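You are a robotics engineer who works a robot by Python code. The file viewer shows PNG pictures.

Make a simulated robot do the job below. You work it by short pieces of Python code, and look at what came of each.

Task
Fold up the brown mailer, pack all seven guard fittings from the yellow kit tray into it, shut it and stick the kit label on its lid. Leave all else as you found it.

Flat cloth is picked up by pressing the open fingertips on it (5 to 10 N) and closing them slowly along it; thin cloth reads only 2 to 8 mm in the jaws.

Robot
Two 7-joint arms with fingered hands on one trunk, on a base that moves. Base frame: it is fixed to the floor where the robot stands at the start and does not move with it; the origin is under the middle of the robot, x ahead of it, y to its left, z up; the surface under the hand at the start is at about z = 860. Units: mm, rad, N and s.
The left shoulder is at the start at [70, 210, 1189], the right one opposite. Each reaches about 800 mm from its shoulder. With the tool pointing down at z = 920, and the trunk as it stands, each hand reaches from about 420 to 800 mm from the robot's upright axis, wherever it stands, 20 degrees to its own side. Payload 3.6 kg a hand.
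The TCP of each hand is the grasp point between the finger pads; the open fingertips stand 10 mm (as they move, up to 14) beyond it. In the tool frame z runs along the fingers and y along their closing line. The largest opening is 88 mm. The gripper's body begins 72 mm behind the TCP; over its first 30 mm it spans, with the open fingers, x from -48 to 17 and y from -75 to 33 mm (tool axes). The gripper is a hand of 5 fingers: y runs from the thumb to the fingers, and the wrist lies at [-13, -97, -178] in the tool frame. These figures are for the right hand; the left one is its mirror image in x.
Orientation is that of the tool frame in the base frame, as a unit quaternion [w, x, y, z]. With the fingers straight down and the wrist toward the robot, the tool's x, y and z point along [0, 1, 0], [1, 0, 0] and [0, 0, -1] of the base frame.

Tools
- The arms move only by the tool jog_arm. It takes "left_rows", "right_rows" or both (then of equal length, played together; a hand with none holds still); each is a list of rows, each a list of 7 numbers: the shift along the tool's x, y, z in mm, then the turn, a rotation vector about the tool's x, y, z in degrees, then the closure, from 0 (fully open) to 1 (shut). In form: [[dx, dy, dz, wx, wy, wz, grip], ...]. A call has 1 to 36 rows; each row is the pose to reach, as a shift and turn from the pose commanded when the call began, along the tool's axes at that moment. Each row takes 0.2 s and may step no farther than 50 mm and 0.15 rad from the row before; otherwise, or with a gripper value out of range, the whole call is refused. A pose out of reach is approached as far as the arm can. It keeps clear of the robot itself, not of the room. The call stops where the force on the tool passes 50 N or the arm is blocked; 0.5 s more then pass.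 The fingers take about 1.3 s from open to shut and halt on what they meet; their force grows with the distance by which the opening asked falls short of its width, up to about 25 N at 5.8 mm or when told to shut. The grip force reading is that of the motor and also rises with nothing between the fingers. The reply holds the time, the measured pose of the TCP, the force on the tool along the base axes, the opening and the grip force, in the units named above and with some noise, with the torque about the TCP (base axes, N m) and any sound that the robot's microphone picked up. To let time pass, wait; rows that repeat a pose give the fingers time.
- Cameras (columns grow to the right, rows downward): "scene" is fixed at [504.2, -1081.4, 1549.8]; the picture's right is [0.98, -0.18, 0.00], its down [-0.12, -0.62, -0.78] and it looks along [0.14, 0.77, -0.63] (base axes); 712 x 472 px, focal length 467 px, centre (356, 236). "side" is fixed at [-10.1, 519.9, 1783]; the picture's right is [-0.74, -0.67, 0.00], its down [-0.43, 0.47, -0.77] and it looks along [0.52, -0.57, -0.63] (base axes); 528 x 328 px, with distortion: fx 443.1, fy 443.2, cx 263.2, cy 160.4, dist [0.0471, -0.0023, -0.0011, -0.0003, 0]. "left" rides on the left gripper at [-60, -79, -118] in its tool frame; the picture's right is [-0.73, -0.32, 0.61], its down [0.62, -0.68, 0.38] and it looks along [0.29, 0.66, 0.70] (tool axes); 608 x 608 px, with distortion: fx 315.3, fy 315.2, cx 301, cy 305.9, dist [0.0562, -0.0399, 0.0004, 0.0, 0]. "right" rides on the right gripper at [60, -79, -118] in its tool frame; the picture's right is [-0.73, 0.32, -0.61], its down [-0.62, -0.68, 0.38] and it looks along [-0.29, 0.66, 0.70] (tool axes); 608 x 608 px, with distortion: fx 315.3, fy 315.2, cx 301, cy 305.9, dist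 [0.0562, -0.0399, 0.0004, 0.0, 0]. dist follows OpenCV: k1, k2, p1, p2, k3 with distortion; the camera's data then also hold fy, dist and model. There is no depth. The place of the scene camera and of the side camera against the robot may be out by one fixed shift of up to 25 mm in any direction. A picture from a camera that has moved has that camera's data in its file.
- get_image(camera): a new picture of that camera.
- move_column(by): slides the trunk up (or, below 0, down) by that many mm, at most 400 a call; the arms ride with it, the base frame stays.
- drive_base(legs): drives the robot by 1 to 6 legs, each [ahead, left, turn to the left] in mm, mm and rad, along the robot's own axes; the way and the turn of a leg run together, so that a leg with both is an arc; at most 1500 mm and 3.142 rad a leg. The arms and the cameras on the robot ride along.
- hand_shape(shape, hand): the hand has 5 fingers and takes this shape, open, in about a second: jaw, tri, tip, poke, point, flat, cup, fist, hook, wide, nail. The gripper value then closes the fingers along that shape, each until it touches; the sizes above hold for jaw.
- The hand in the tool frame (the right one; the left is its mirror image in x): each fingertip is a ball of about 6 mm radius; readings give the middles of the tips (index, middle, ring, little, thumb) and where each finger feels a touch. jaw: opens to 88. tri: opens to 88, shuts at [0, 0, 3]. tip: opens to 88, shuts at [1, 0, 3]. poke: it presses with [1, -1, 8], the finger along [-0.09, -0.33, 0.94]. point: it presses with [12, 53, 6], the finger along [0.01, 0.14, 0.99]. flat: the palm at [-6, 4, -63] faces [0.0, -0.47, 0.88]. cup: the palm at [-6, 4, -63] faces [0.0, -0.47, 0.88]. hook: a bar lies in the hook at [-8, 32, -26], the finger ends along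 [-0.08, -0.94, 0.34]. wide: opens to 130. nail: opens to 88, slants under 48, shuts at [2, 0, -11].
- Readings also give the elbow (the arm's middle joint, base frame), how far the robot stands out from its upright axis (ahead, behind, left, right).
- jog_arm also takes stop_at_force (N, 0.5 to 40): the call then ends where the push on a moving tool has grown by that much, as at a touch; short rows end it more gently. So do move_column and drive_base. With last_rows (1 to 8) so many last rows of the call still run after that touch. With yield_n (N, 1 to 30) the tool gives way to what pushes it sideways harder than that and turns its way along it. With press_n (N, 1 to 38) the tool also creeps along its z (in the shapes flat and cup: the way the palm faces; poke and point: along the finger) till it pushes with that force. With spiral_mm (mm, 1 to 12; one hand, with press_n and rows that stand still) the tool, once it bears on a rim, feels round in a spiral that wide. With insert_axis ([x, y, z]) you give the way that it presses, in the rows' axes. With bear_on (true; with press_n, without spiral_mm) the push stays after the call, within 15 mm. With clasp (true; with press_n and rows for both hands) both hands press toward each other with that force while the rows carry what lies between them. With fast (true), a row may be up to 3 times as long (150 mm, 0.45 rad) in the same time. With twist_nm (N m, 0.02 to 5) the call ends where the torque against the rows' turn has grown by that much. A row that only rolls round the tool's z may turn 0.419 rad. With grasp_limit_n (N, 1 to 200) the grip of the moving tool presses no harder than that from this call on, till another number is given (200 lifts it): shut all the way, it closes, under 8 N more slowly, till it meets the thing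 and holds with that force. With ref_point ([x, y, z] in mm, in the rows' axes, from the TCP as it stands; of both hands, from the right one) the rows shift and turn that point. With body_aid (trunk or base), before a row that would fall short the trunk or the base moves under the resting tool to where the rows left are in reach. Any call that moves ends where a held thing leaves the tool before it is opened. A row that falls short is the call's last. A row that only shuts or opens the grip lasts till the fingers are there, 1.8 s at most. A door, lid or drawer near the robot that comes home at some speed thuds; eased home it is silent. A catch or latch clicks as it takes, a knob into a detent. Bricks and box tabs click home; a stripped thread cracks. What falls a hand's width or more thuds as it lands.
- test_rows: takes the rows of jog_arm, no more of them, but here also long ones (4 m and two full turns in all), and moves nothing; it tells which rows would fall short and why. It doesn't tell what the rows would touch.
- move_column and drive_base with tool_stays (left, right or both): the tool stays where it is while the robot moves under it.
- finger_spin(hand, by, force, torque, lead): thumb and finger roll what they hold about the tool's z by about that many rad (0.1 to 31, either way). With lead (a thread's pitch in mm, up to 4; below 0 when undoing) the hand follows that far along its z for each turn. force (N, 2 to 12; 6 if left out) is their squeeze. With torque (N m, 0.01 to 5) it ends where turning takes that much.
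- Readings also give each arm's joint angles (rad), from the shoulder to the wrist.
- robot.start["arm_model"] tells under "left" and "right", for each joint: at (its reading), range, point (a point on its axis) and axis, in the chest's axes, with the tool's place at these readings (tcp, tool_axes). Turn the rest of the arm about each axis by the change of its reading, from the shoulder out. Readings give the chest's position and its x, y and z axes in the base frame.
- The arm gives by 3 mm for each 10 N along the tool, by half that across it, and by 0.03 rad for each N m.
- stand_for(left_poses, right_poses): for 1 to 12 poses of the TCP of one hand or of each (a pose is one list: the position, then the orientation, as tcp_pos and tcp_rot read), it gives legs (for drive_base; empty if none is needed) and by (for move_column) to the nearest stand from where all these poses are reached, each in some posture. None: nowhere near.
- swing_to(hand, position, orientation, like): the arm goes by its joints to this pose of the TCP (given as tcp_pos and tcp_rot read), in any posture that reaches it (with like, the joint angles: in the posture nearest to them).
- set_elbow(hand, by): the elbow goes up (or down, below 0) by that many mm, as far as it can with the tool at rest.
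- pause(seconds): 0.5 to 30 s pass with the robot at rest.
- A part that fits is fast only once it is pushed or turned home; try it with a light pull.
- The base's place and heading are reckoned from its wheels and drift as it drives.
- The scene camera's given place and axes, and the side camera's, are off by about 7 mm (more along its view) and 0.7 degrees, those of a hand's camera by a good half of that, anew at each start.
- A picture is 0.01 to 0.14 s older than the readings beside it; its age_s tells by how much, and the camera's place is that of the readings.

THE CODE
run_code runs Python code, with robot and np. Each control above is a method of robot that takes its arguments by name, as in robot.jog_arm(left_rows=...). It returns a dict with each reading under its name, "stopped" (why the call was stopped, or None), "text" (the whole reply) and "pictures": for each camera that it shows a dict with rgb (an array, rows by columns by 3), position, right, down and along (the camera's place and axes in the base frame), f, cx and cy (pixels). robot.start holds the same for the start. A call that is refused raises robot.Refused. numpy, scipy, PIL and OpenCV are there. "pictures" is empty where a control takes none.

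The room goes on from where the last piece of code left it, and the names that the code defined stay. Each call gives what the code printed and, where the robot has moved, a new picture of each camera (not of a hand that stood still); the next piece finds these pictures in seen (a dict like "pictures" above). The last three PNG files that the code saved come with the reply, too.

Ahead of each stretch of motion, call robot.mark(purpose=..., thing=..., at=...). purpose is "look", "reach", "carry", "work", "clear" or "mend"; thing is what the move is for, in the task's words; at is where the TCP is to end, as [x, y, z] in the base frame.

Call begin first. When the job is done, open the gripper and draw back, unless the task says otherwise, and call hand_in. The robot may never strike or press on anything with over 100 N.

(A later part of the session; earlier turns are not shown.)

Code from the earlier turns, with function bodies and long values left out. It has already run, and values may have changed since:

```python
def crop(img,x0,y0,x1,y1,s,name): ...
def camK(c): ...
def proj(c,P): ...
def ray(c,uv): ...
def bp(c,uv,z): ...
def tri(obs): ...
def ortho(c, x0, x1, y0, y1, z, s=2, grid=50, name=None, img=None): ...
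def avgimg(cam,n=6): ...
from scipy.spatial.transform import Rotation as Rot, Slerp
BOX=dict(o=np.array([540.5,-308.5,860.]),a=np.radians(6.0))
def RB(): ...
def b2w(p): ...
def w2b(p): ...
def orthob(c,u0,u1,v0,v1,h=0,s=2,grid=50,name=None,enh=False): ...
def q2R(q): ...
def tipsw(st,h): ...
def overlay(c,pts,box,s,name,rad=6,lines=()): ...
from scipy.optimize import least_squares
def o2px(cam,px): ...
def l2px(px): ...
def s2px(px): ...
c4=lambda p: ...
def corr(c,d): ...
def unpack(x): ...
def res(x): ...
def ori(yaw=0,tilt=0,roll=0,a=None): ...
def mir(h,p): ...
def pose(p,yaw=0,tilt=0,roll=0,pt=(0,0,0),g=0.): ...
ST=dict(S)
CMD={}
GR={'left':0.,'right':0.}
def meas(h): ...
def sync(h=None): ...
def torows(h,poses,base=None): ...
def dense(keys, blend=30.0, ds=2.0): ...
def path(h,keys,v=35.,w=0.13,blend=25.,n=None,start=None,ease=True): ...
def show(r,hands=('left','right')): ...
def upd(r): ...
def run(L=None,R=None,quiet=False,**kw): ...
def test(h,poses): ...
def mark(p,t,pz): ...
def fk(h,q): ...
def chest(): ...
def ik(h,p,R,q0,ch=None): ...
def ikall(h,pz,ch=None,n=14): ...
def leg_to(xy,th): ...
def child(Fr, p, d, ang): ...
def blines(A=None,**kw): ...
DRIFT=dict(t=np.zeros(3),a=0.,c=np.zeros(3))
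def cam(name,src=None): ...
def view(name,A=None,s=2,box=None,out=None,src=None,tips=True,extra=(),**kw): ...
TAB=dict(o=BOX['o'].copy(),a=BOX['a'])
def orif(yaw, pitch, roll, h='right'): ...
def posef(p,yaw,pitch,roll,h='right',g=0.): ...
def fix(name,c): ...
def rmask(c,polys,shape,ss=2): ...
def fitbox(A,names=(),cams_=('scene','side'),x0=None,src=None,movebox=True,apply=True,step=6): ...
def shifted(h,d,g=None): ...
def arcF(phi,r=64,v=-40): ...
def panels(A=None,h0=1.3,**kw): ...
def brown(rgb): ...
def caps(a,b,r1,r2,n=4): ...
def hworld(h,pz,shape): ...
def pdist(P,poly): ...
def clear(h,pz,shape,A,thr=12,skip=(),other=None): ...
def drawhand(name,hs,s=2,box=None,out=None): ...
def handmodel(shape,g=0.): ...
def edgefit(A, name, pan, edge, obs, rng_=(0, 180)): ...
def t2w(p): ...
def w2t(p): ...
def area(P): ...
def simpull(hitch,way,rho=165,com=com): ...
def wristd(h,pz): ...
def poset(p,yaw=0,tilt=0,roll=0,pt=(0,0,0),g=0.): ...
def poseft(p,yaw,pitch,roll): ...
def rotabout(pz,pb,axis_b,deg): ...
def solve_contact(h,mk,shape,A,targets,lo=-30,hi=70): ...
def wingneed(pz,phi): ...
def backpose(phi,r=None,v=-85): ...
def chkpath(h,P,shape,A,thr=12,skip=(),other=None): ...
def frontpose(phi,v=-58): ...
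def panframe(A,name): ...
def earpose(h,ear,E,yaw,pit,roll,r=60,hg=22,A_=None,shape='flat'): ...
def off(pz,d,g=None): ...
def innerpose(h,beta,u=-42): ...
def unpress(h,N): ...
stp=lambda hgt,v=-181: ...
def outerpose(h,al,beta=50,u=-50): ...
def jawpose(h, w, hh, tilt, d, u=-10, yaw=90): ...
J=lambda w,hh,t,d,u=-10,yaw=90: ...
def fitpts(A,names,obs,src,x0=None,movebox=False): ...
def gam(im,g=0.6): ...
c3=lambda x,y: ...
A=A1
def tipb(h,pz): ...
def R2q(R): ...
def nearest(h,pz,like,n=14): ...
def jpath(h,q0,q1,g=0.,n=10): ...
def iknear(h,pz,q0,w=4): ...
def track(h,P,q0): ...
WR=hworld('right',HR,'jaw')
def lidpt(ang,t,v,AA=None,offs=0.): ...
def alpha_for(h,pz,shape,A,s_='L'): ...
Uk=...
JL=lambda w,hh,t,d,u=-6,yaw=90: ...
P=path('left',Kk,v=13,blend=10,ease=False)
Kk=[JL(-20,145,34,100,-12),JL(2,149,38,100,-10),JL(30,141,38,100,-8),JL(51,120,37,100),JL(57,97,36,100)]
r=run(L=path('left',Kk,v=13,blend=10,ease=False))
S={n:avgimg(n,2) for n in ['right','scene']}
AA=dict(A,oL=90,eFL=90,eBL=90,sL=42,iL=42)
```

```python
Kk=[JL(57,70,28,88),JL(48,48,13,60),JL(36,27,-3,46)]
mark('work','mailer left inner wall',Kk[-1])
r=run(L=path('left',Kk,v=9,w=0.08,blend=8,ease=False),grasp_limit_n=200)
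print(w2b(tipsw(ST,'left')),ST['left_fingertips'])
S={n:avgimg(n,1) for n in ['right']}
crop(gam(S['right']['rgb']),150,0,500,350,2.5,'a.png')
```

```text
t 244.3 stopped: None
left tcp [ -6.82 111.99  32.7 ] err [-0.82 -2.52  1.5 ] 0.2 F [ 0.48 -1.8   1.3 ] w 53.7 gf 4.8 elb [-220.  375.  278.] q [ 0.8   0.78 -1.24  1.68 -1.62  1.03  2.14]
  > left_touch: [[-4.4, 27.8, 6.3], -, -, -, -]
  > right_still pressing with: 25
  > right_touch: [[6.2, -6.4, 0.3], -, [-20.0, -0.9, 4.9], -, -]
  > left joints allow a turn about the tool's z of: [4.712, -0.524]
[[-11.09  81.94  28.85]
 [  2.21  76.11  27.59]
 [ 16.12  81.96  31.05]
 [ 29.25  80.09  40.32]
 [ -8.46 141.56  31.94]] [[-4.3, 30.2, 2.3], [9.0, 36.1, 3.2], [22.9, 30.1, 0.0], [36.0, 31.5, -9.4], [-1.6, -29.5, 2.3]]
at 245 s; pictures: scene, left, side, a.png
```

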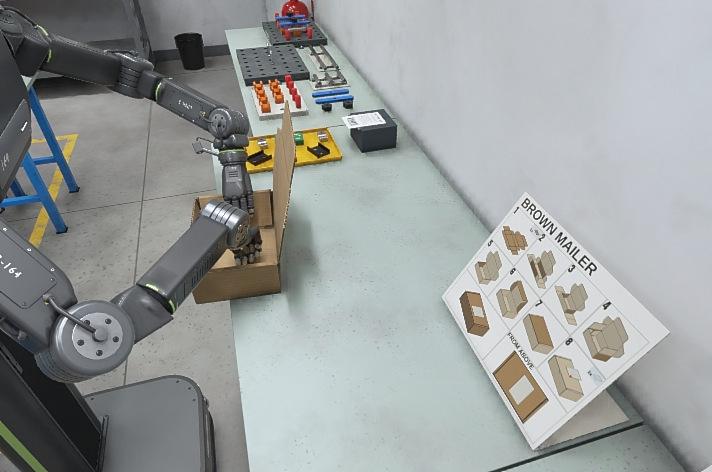

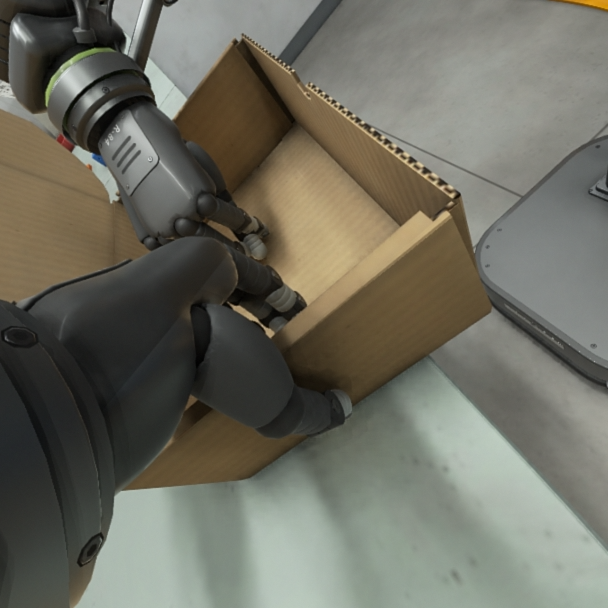

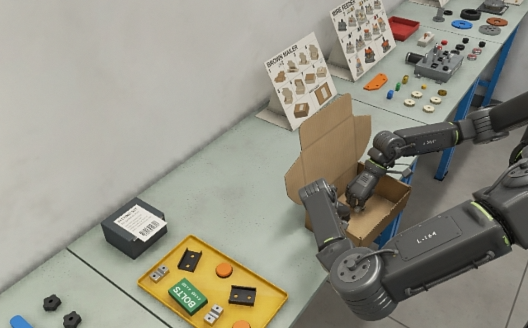

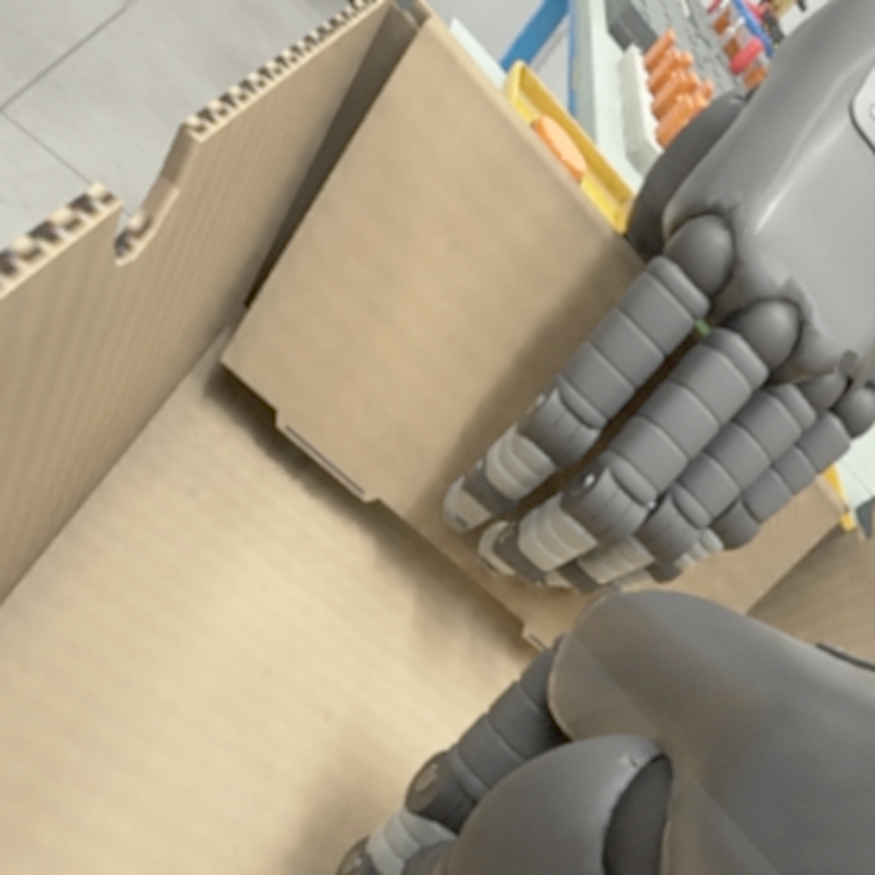

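```python
Kb=pose([-6,118,24],-90,-4,0,g=.8); Kc=pose([-6,127.5,25],-90,7,0,g=1.)
P=[Kb]+[(p,R,1.) for p,R,g in path('left',[Kc],v=2,w=0.04,n=6,ease=False,start=Kb)]
mark('work','mailer left inner wall tabs',Kc)
r=run(L=P)
print(w2b(tipsw(ST,'left')),ST['left_fingertips'])
S={n:avgimg(n,1) for n in ['right']}
crop(gam(S['right']['rgb']),150,0,500,350,2.5,'a.png')
```

```text
t 247.8 stopped: None
left tcp [ -7.58 127.49  30.1 ] err [-1.58 -0.01  5.1 ] 0.4 F [-2.17  2.92  3.6 ] w 11.7 gf 25.1 elb [-241.  381.  273.] q [ 0.71  0.83 -1.15  1.6  -1.39  1.    1.87]
  > left_touch: [[-1.8, 6.0, 1.8], [8.1, 6.1, 1.4], [22.7, 6.7, -0.4], [35.9, 6.5, -10.2], [1.5, -3.6, -0.7]]
  > right_still pressing with: 25
  > right_touch: [[6.8, -6.7, -0.2], -, [-19.6, -1.7, 5.2], -, -]
  > left joints allow a turn about the tool's z of: [4.363, -0.698]
[[ -8.73 119.2   28.07]
 [  2.87 117.28  30.17]
 [ 15.67 115.72  31.93]
 [ 28.9  117.91  41.61]
 [ -6.25 133.82  29.14]] [[-1.1, 8.0, 3.0], [10.5, 10.1, 1.1], [23.3, 11.8, -0.5], [36.5, 10.7, -10.4], [1.3, -6.4, 0.2]]
at 248 s; pictures: scene, left, side, a.png
```

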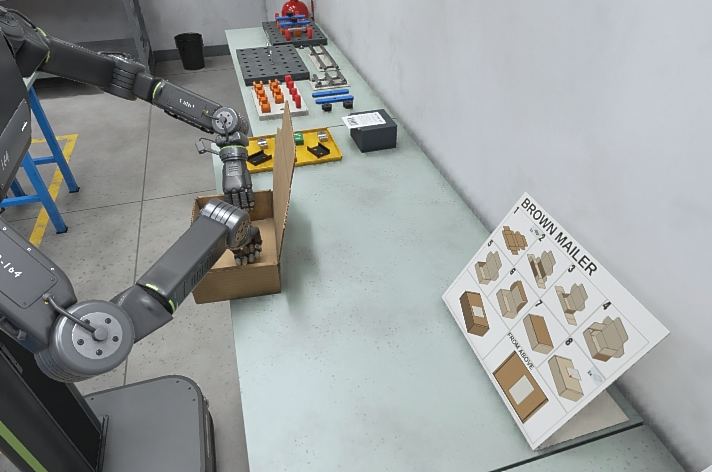

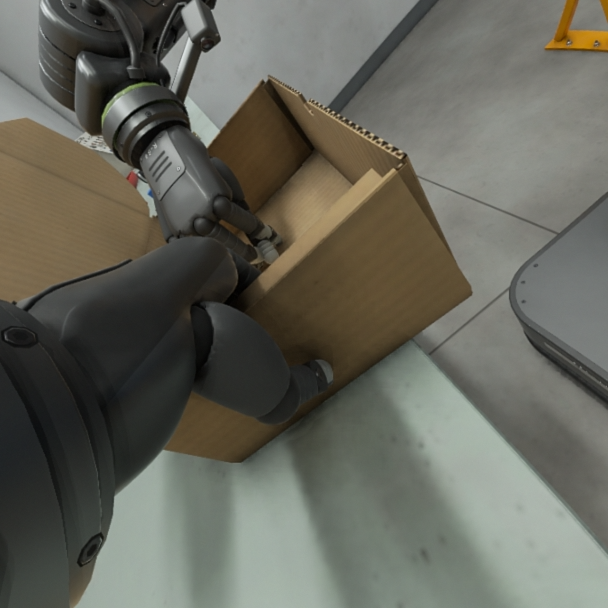

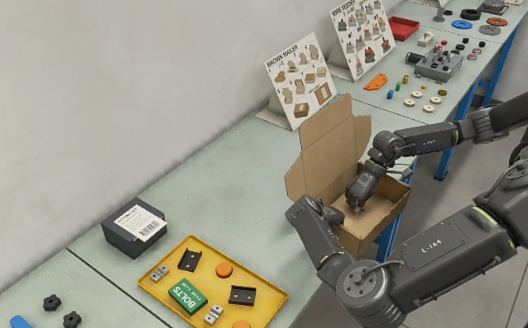

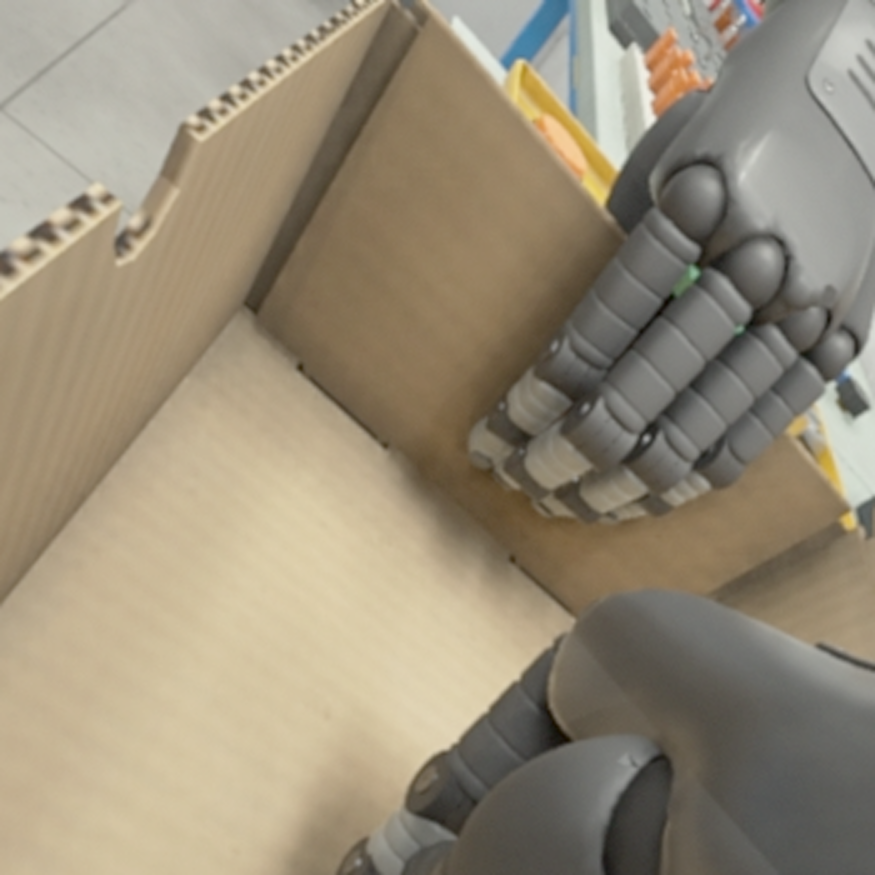

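```python
P=[pose([-6,126.5,24],-90,3,0,g=1.),pose([-6,126,22],-90,0,0,g=1.)]+[pose([-6,126,21],-90,0,0,g=1.)]*8
r=run(L=P,press_n=28,grasp_limit_n=12)
print(w2b(tipsw(ST,'left')),ST['left_fingertips'])
S={n:avgimg(n,1) for n in ['right']}
crop(gam(S['right']['rgb']),150,0,500,350,2.5,'a.png')
```

```text
t 252.7 stopped: None
left tcp [ -6.92 123.49  13.7 ] err [0. 0. 0.] 0.0 F [ 0.84  4.19 25.7 ] w 11.2 gf 12.3 elb [-231.  375.  271.] q [ 0.74  0.79 -1.21  1.6  -1.54  0.98  1.99]
  > left_mean force: [0.07, 4.21, 16.18]
  > left_touch: [[-6.0, 2.9, 4.1], -, -, -, [-0.3, -6.9, 1.7]]
  > right_mean force: [1.89, -0.65, 23.85]
  > right_still pressing with: 25
  > right_touch: [[6.4, -5.5, 1.0], -, [-20.1, 0.4, 4.7], -, -]
  > left joints allow a turn about the tool's z of: [4.538, -0.698]
  > heard: click, click
[[-12.08 117.08  10.46]
 [  2.81 113.8   12.82]
 [ 15.49 114.12  14.24]
 [ 28.58 112.95  25.68]
 [ -8.11 133.58  11.77]] [[-5.2, 6.4, 3.2], [9.7, 9.7, 1.0], [22.4, 9.4, -0.3], [35.6, 10.6, -11.6], [-1.2, -10.1, 1.9]]
at 253 s; pictures: scene, left, side, a.png
```

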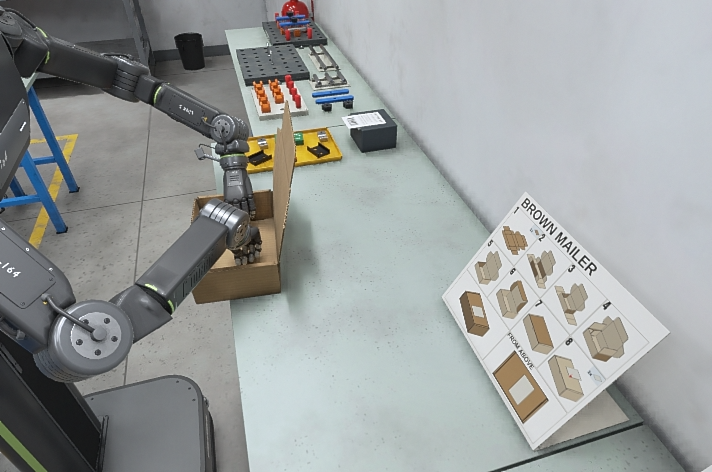

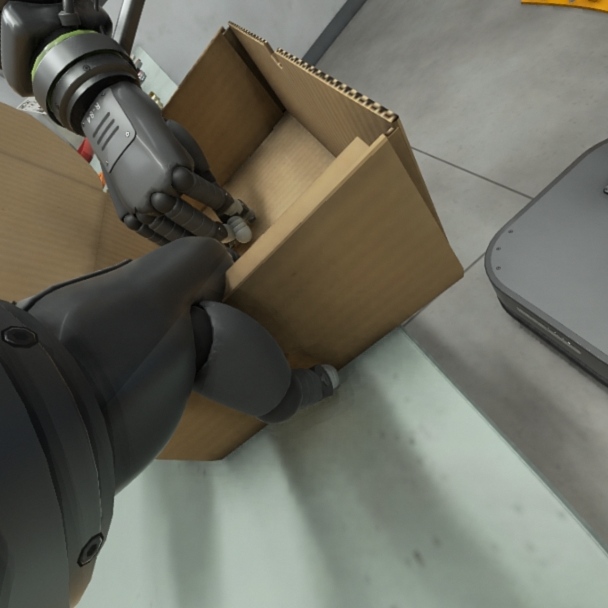

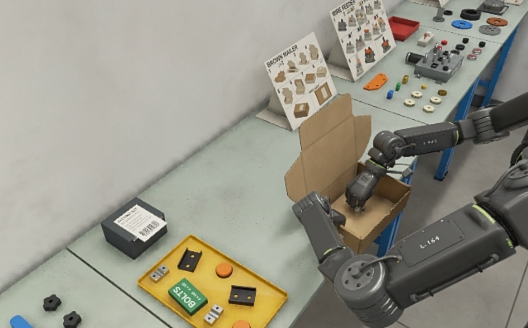

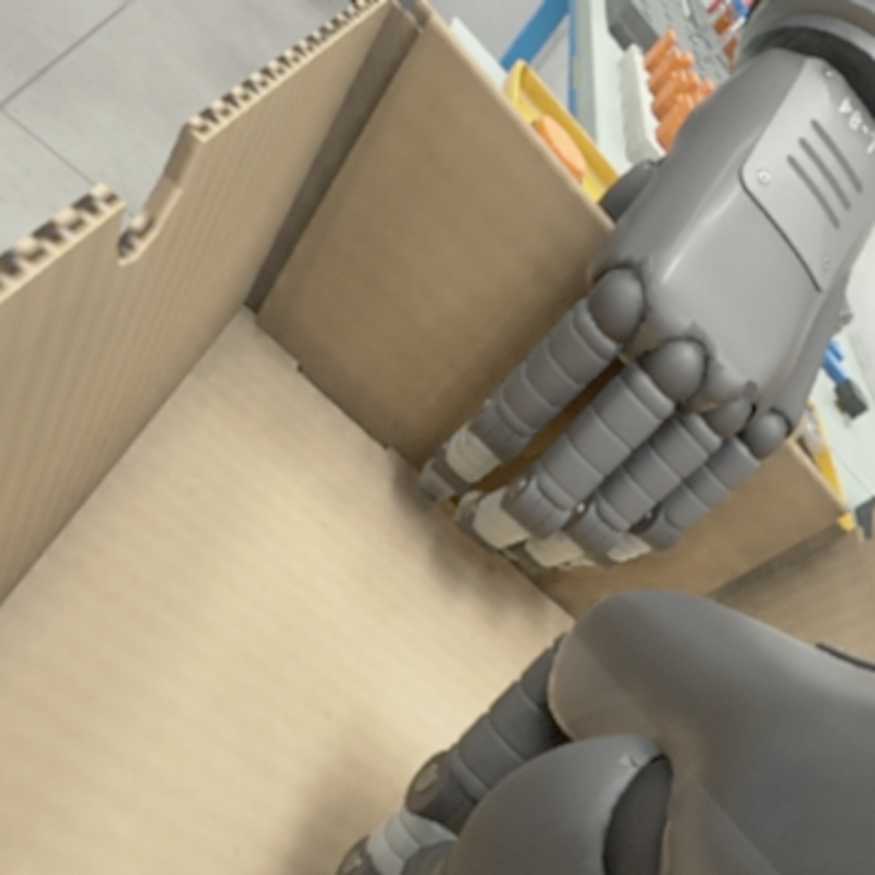

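```python
A.update(oL=90,sL=90,iL=90,eFL=90,eBL=90)
unpress('left',24); unpress('right',25)
Lm=(*meas('left'),1.); L1=off(Lm,[0,1.5,2.5])
L2=rotabout(L1,[0,0,0],[0,0,1],6.0)
Rup=pose([18,-22,26],88,0,0,g=1.)
PL=[off(Lm,[0,0.5,-4]),L1,L1]+path('left',[L2],v=5,w=0.04,start=L1,ease=False)
PR=[pose([1,-22,6],82,0,0,g=1.),pose([1,-22,16],82,0,0,g=1.)]+path('right',[Rup],v=6,start=pose([1,-22,16],82,0,0,g=1.),ease=False)
mark('carry','mailer',L2)
r=run(L=PL,R=PR,grasp_limit_n=200)
BOX['a']+=np.radians(6.)
S={n:avgimg(n,3) for n in ['scene','side','left','right']}
A1=fitbox(A,['lid','back'],src=S,movebox=True,step=3)
view('scene',A1,4,box=(150,90,350,330),src=S,out='a.png'); view('right',A1,1.5,src=S,out='b.png'); view('left',A1,1.5,src=S,out='c.png')
print(ST['stands out'],DRIFT)
```

```text
t 256.7 stopped: None
left tcp [-21.71 123.92  16.4 ] err [-1.77  0.34  0.2 ] 0.9 F [-0.1 -0.2 -0.7] w 7.2 gf 25.0 elb [-246.  387.  277.] q [ 0.71  0.85 -1.22  1.73 -1.62  0.91  2.17]
right tcp [ 15.91 -22.12  23.5 ] err [-2.09 -0.12 -2.5 ] 0.6 F [-0.2 -0.3 -0.5] w 0.0 gf 25.3 elb [-144. -358.  213.] q [ 0.59  0.47 -1.    1.66 -2.05  1.07  2.54]
  > left_touch: [[-4.5, 4.7, 3.2], [7.2, 4.1, 2.5], [23.0, 3.4, -1.3], -, [-0.5, -4.6, 1.3]]
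  > left joints allow a turn about the tool's z of: [4.538, -0.524]
  > right joints allow a turn about the tool's z of: [0.698, -2.094]
fit [ 2.56  1.26  6.47 -9.49 85.88] box in table frame [-148.2    13.39    0.  ] 1.62 edge -35.2
[495.0, 267.0, 499.0, 403.0] {'t': array([2.04, 6.45, 0.  ]), 'a': np.float64(0.008726646259971648), 'c': array([ 541.63, -304.86,  857.5 ])}
at 262 s; pictures: scene, right, left, side, a.png, b.png, c.png
```

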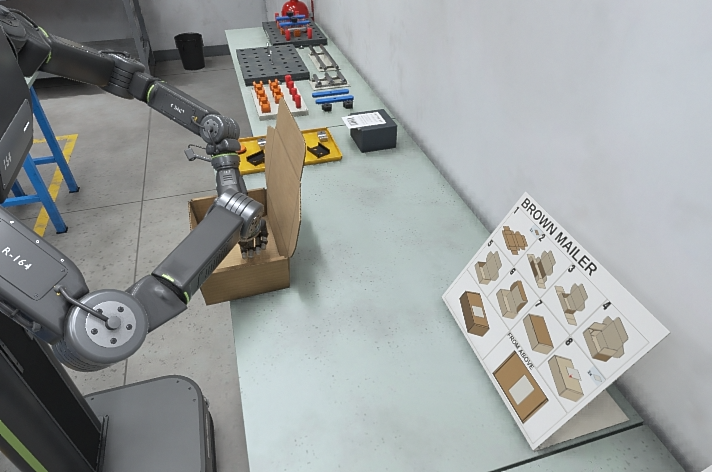

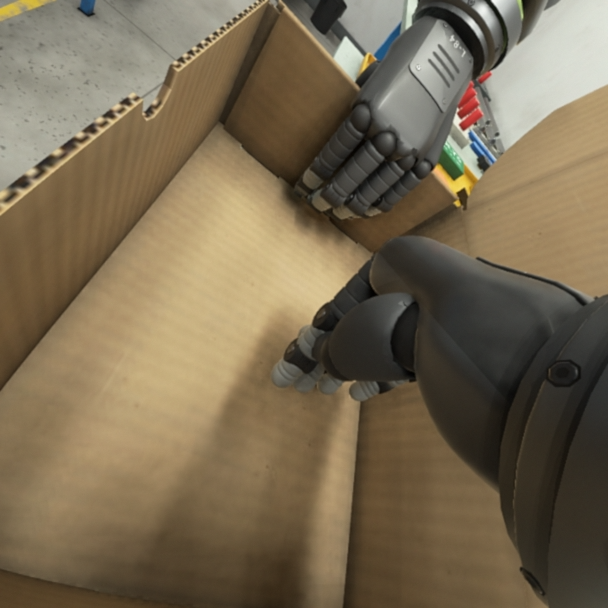

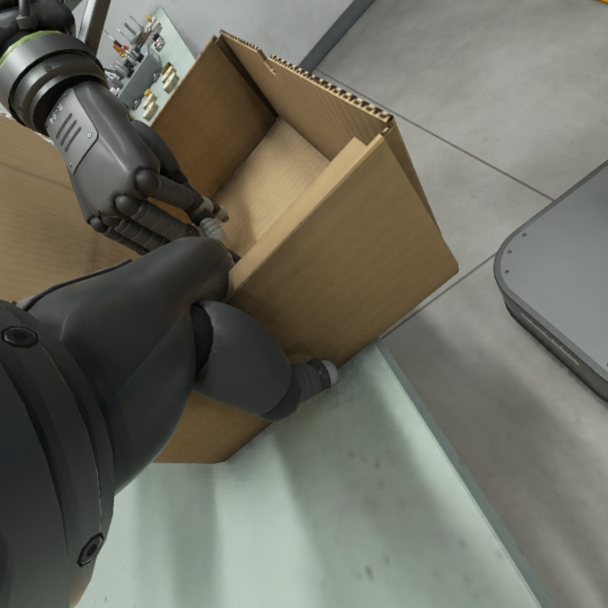

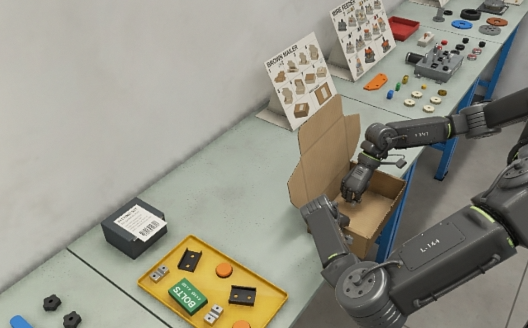

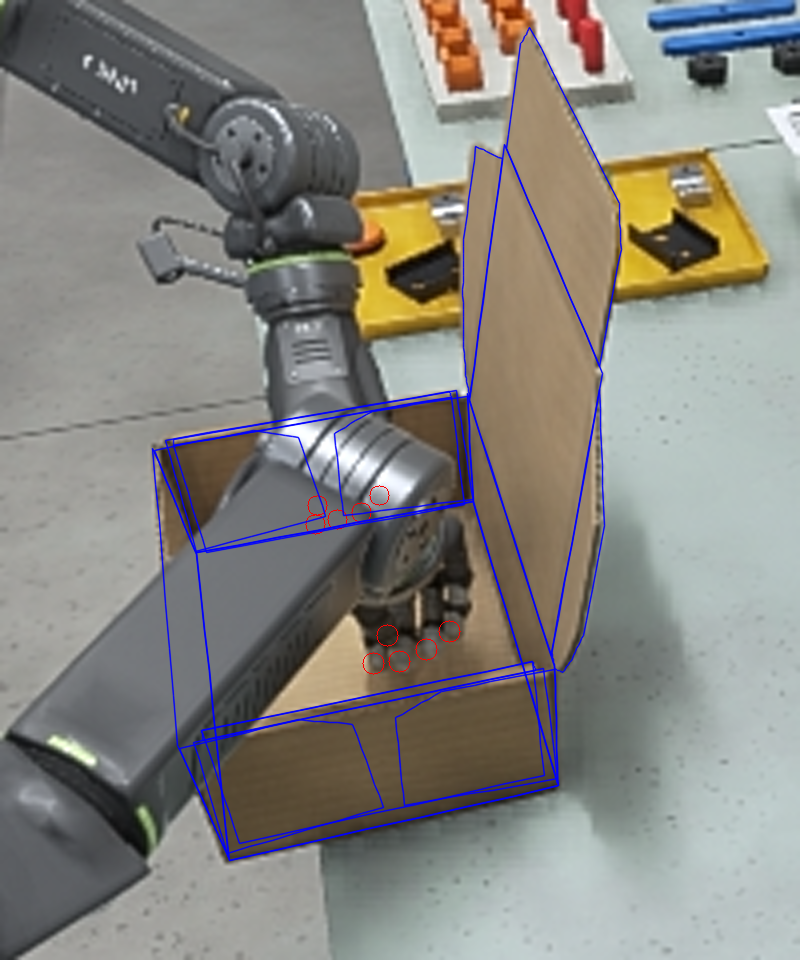

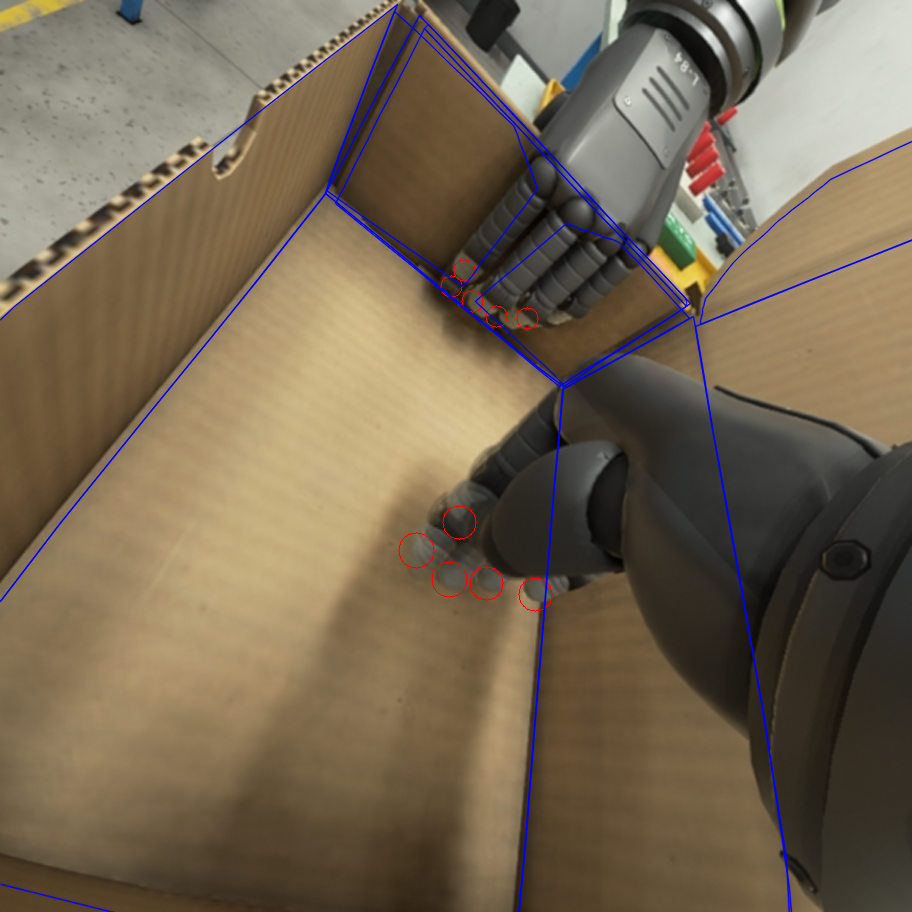

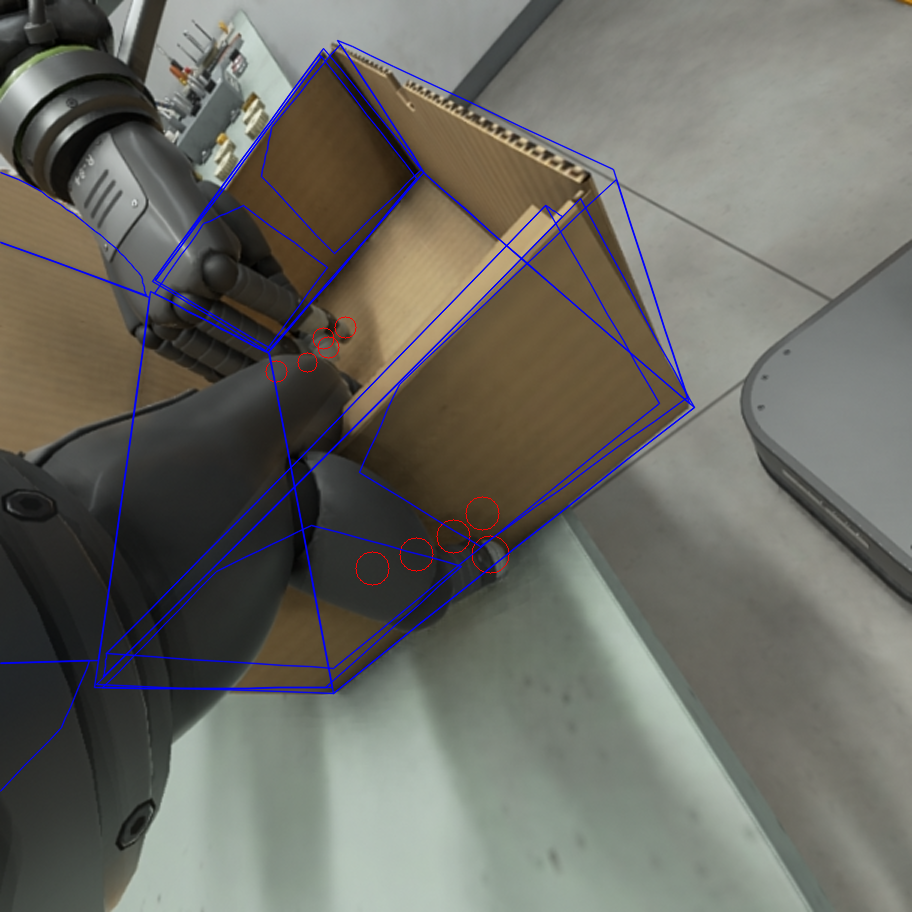

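```python
A['front']=87; A['back']=86.5; A['lid']=-10
pl0,Rl0=meas('left'); relo=Rl0.T@(BOX['o']-pl0); rela=BOX['a']-np.arctan2(Rl0[1,0],Rl0[0,0]); cmd0={h:(meas(h)[1].T@(CMD[h][0]-meas(h)[0]),meas(h)[1].T@CMD[h][1]) for h in ('left','right')}
robot.mark(purpose='carry',thing='mailer',at=[float(x) for x in pl0+Rot.from_euler('z',0.118).apply([72,150,0])])
r=robot.drive_base(legs=[[72,150,0]],stop_at_force=10); upd(r)
for h in ('left','right'): p,R=meas(h); CMD[h]=(p+R@cmd0[h][0],R@cmd0[h][1])
pl,Rl=meas('left'); BOX['o']=pl+Rl@relo; BOX['o'][2]=860; BOX['a']=np.arctan2(Rl[1,0],Rl[0,0])+rela
show(r); print(ST['robot x, y, heading'],w2t(BOX['o']),np.degrees(BOX['a']-TAB['a']))
S={n:avgimg(n,3) for n in ['scene','side','left','right']}
view('scene',A,4,box=(150,70,350,310),src=S,out='a.png'); view('right',A,1.5,src=S,out='b.png'); view('left',A,1.5,src=S,out='c.png')
```

```text
t 266.4 stopped: None
left tcp [ -7.69 124.52  15.2 ] err [-1.71  0.57  0.2 ] 0.9 F [ 0.4  -0.06 -0.8 ] w 7.3 gf 25.0 elb [-193.  413.  279.] q [ 0.71  0.86 -1.22  1.73 -1.62  0.91  2.16]
right tcp [ 11.62 -25.41  23.7 ] err [-2.1   0.16 -2.5 ] 0.6 F [-0.78 -0.5  -0.5 ] w 0.0 gf 24.7 elb [-197. -336.  212.] q [ 0.59  0.47 -1.    1.66 -2.06  1.07  2.54]
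  > left_touch: [[-4.3, 3.5, 3.5], [7.5, 4.0, 0.6], [22.5, 3.5, 0.6], -, [-2.4, -4.9, 1.3]]
[25.4, -206.7, 0.12] [-78.94 164.53   0.  ] 1.622313285249575
at 272 s; pictures: scene, right, left, side, a.png, b.png, c.png
```

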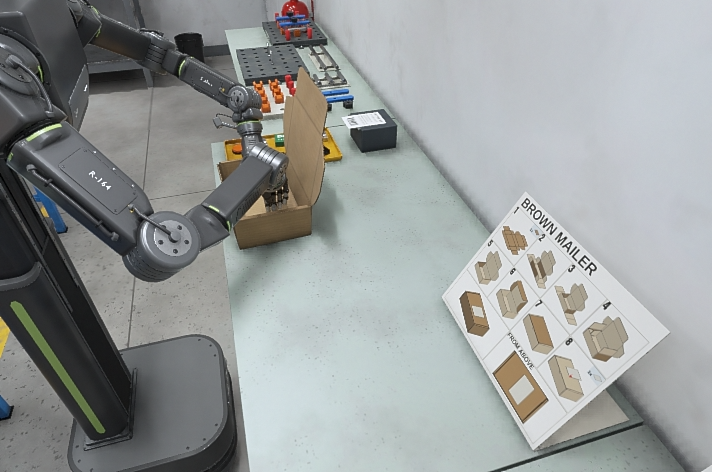

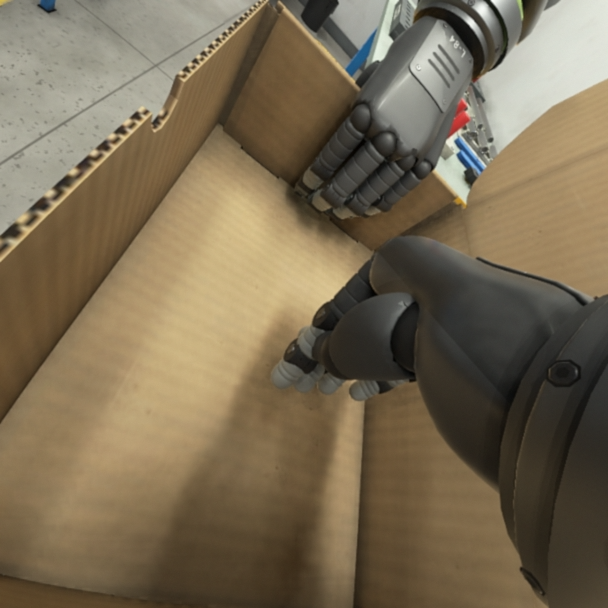

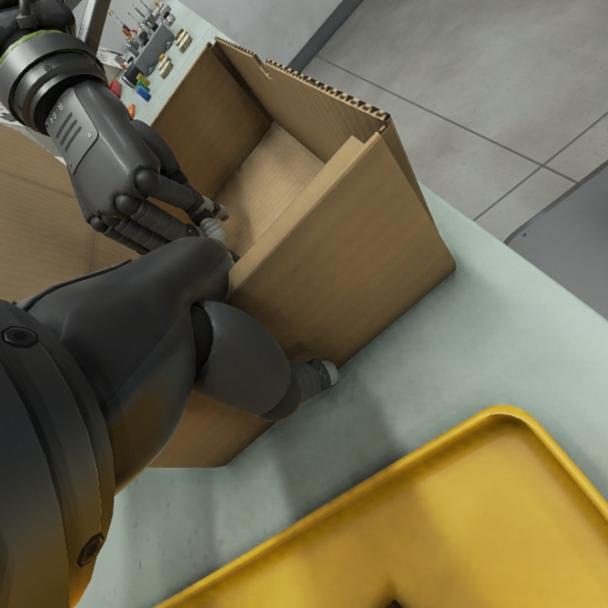

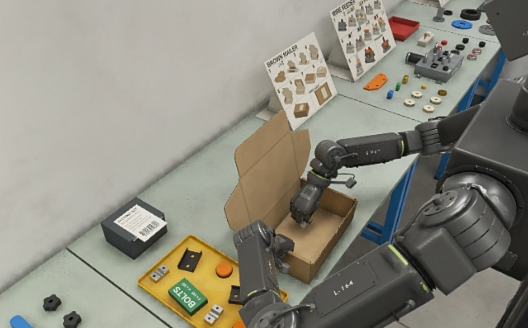

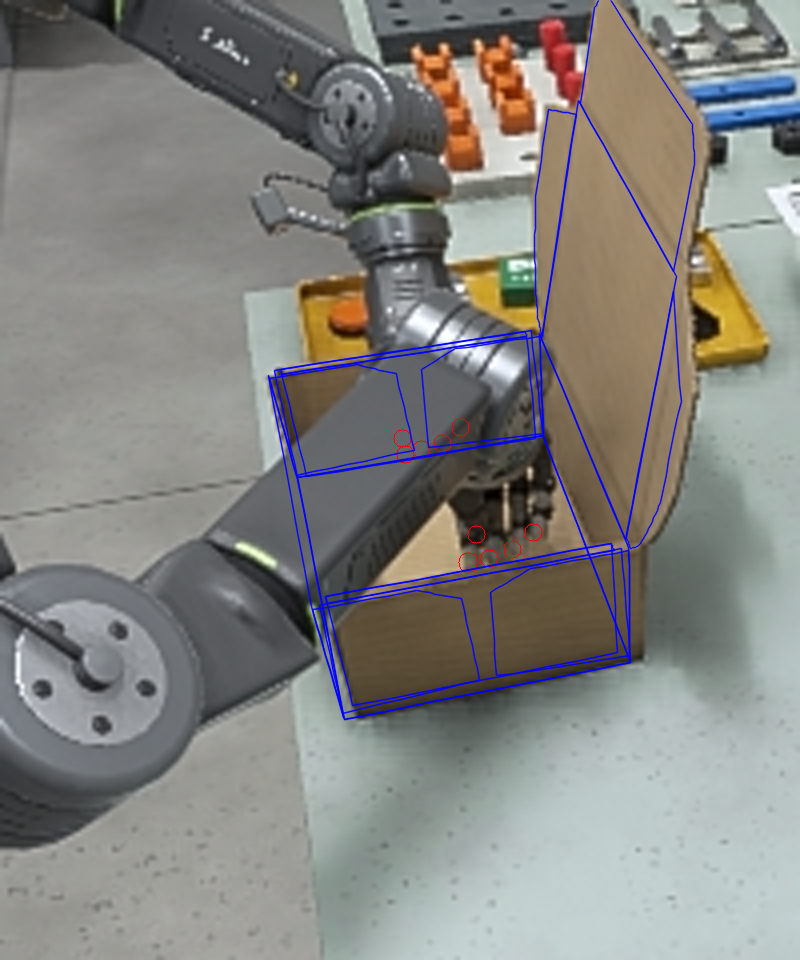

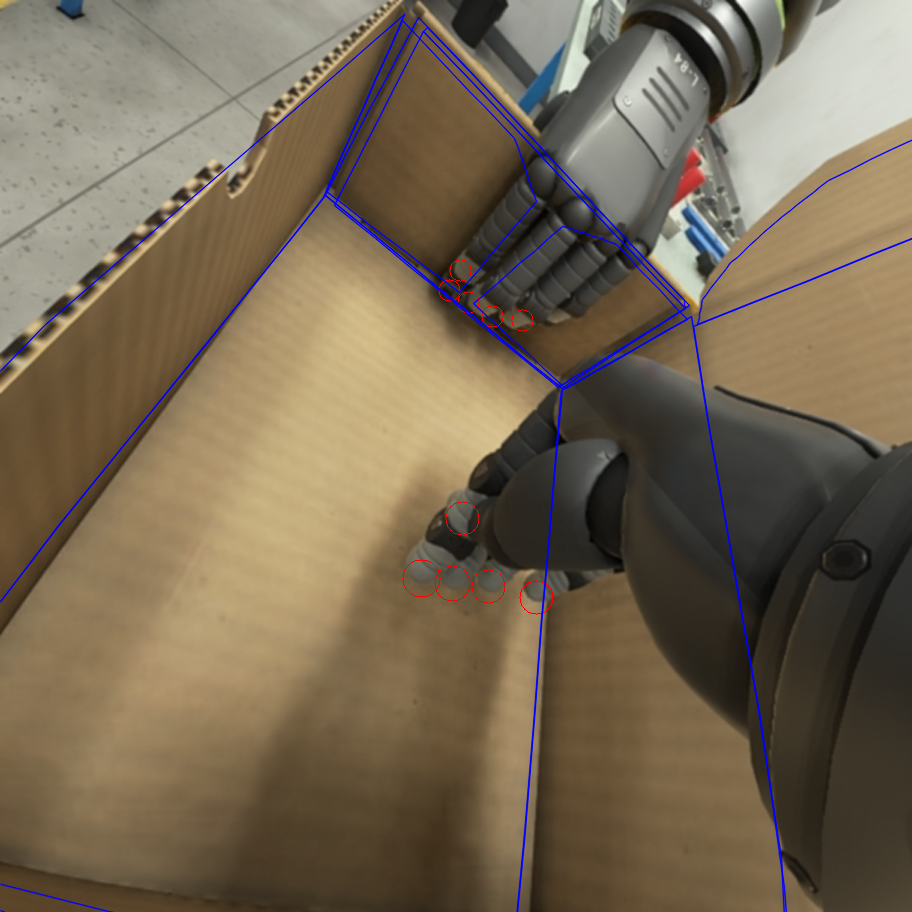

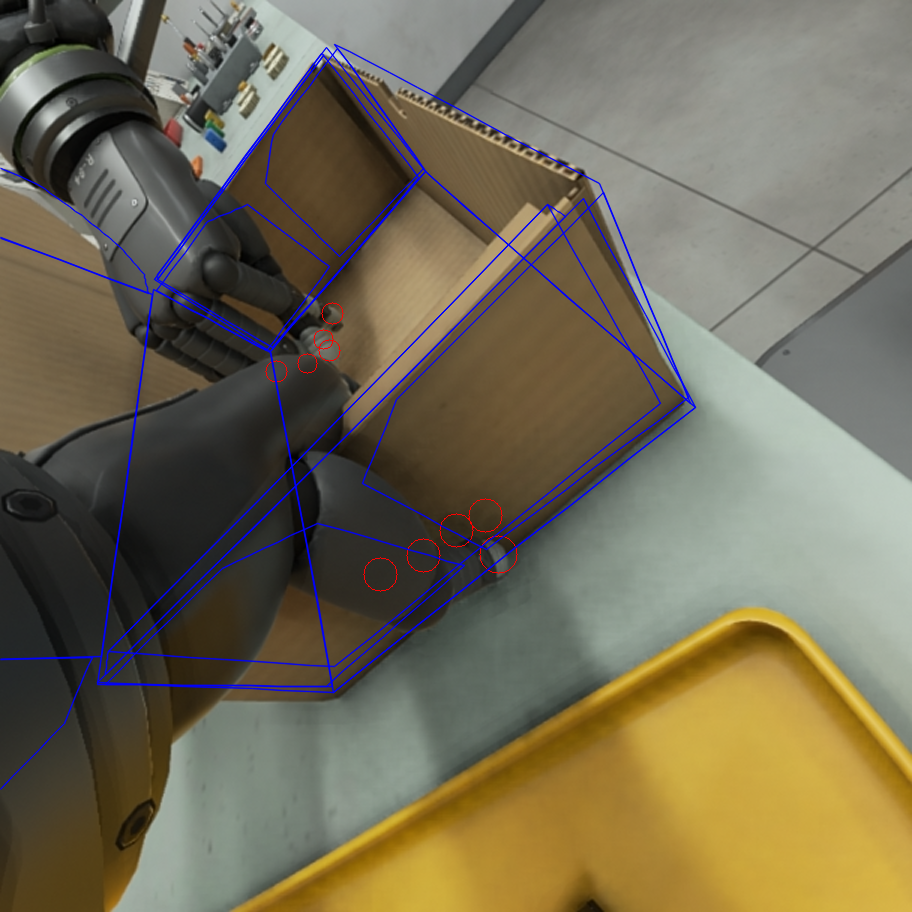

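```python
def fitplane(obs,src,lines=()):
    o0,a0=BOX['o'].copy(),BOX['a']; Rb=RB(); cs={k:cam(k,src) for k in src}
    def f(x):
        BOX['o']=o0+Rb@[x[0],x[1],0]; BOX['a']=a0+np.radians(x[2]); out=[]
        for c,p,uv in obs: out+=list(proj(cs[c],b2w(p))-np.array(uv))
        for c,ax,val,hh,uv in lines: out.append(2*(w2b(bp(cs[c],uv,860+hh))[ax]-val))
        return np.array(out)
    s=least_squares(f,[0,0,0]); f(s.x); print(s.x.round(2),s.fun.round(1))
q=lambda x,y:(x/1.5-0.17,y/1.5-0.17)
fitplane([('right',[-80.9,123.5,2.4],q(328,187)),('left',[-82.5,128.8,0.5],q(684,400)),('left',[82.5,128.8,0.5],q(337,698)),('left',[-80.9,-123.5,2.4],q(410,180))],S,
 [('right',0,80.9,2.4,q(545,600)),('right',0,80.9,2.4,q(530,900)),('right',0,-80.9,2.4,q(0,632)),('right',1,-120.6,3.,q(0,862)),('right',1,-120.6,3.,q(255,910))])
oh,ah=BOX['o'].copy(),BOX['a']
A1=fitbox(A,['lid'],src=S,movebox=True,step=3)
print('fixed-cam minus hand-cam',RB().T@(BOX['o']-oh),np.degrees(BOX['a']-ah))
of,af=BOX['o'].copy(),BOX['a']; BOX['o'],BOX['a']=oh,ah
view('right',A1,1.5,src=S,out='b.png'); view('left',A1,1.5,src=S,out='c.png')
```

```text
[2.43 1.03 1.21] [-2.7  8.  10.1  4.7 -0.5  2.7  5.9 -0.7 -3.1  0.8 -2.4  6.   5.1]
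fit [  3.56  -1.99   0.94 -10.21] box in table frame [-72.89 163.81   0.  ] 3.07 edge -118.7
fixed-cam minus hand-cam [ 3.56 -2.    0.  ] 0.2358469210588805
at 272 s; pictures: b.png, c.png
```

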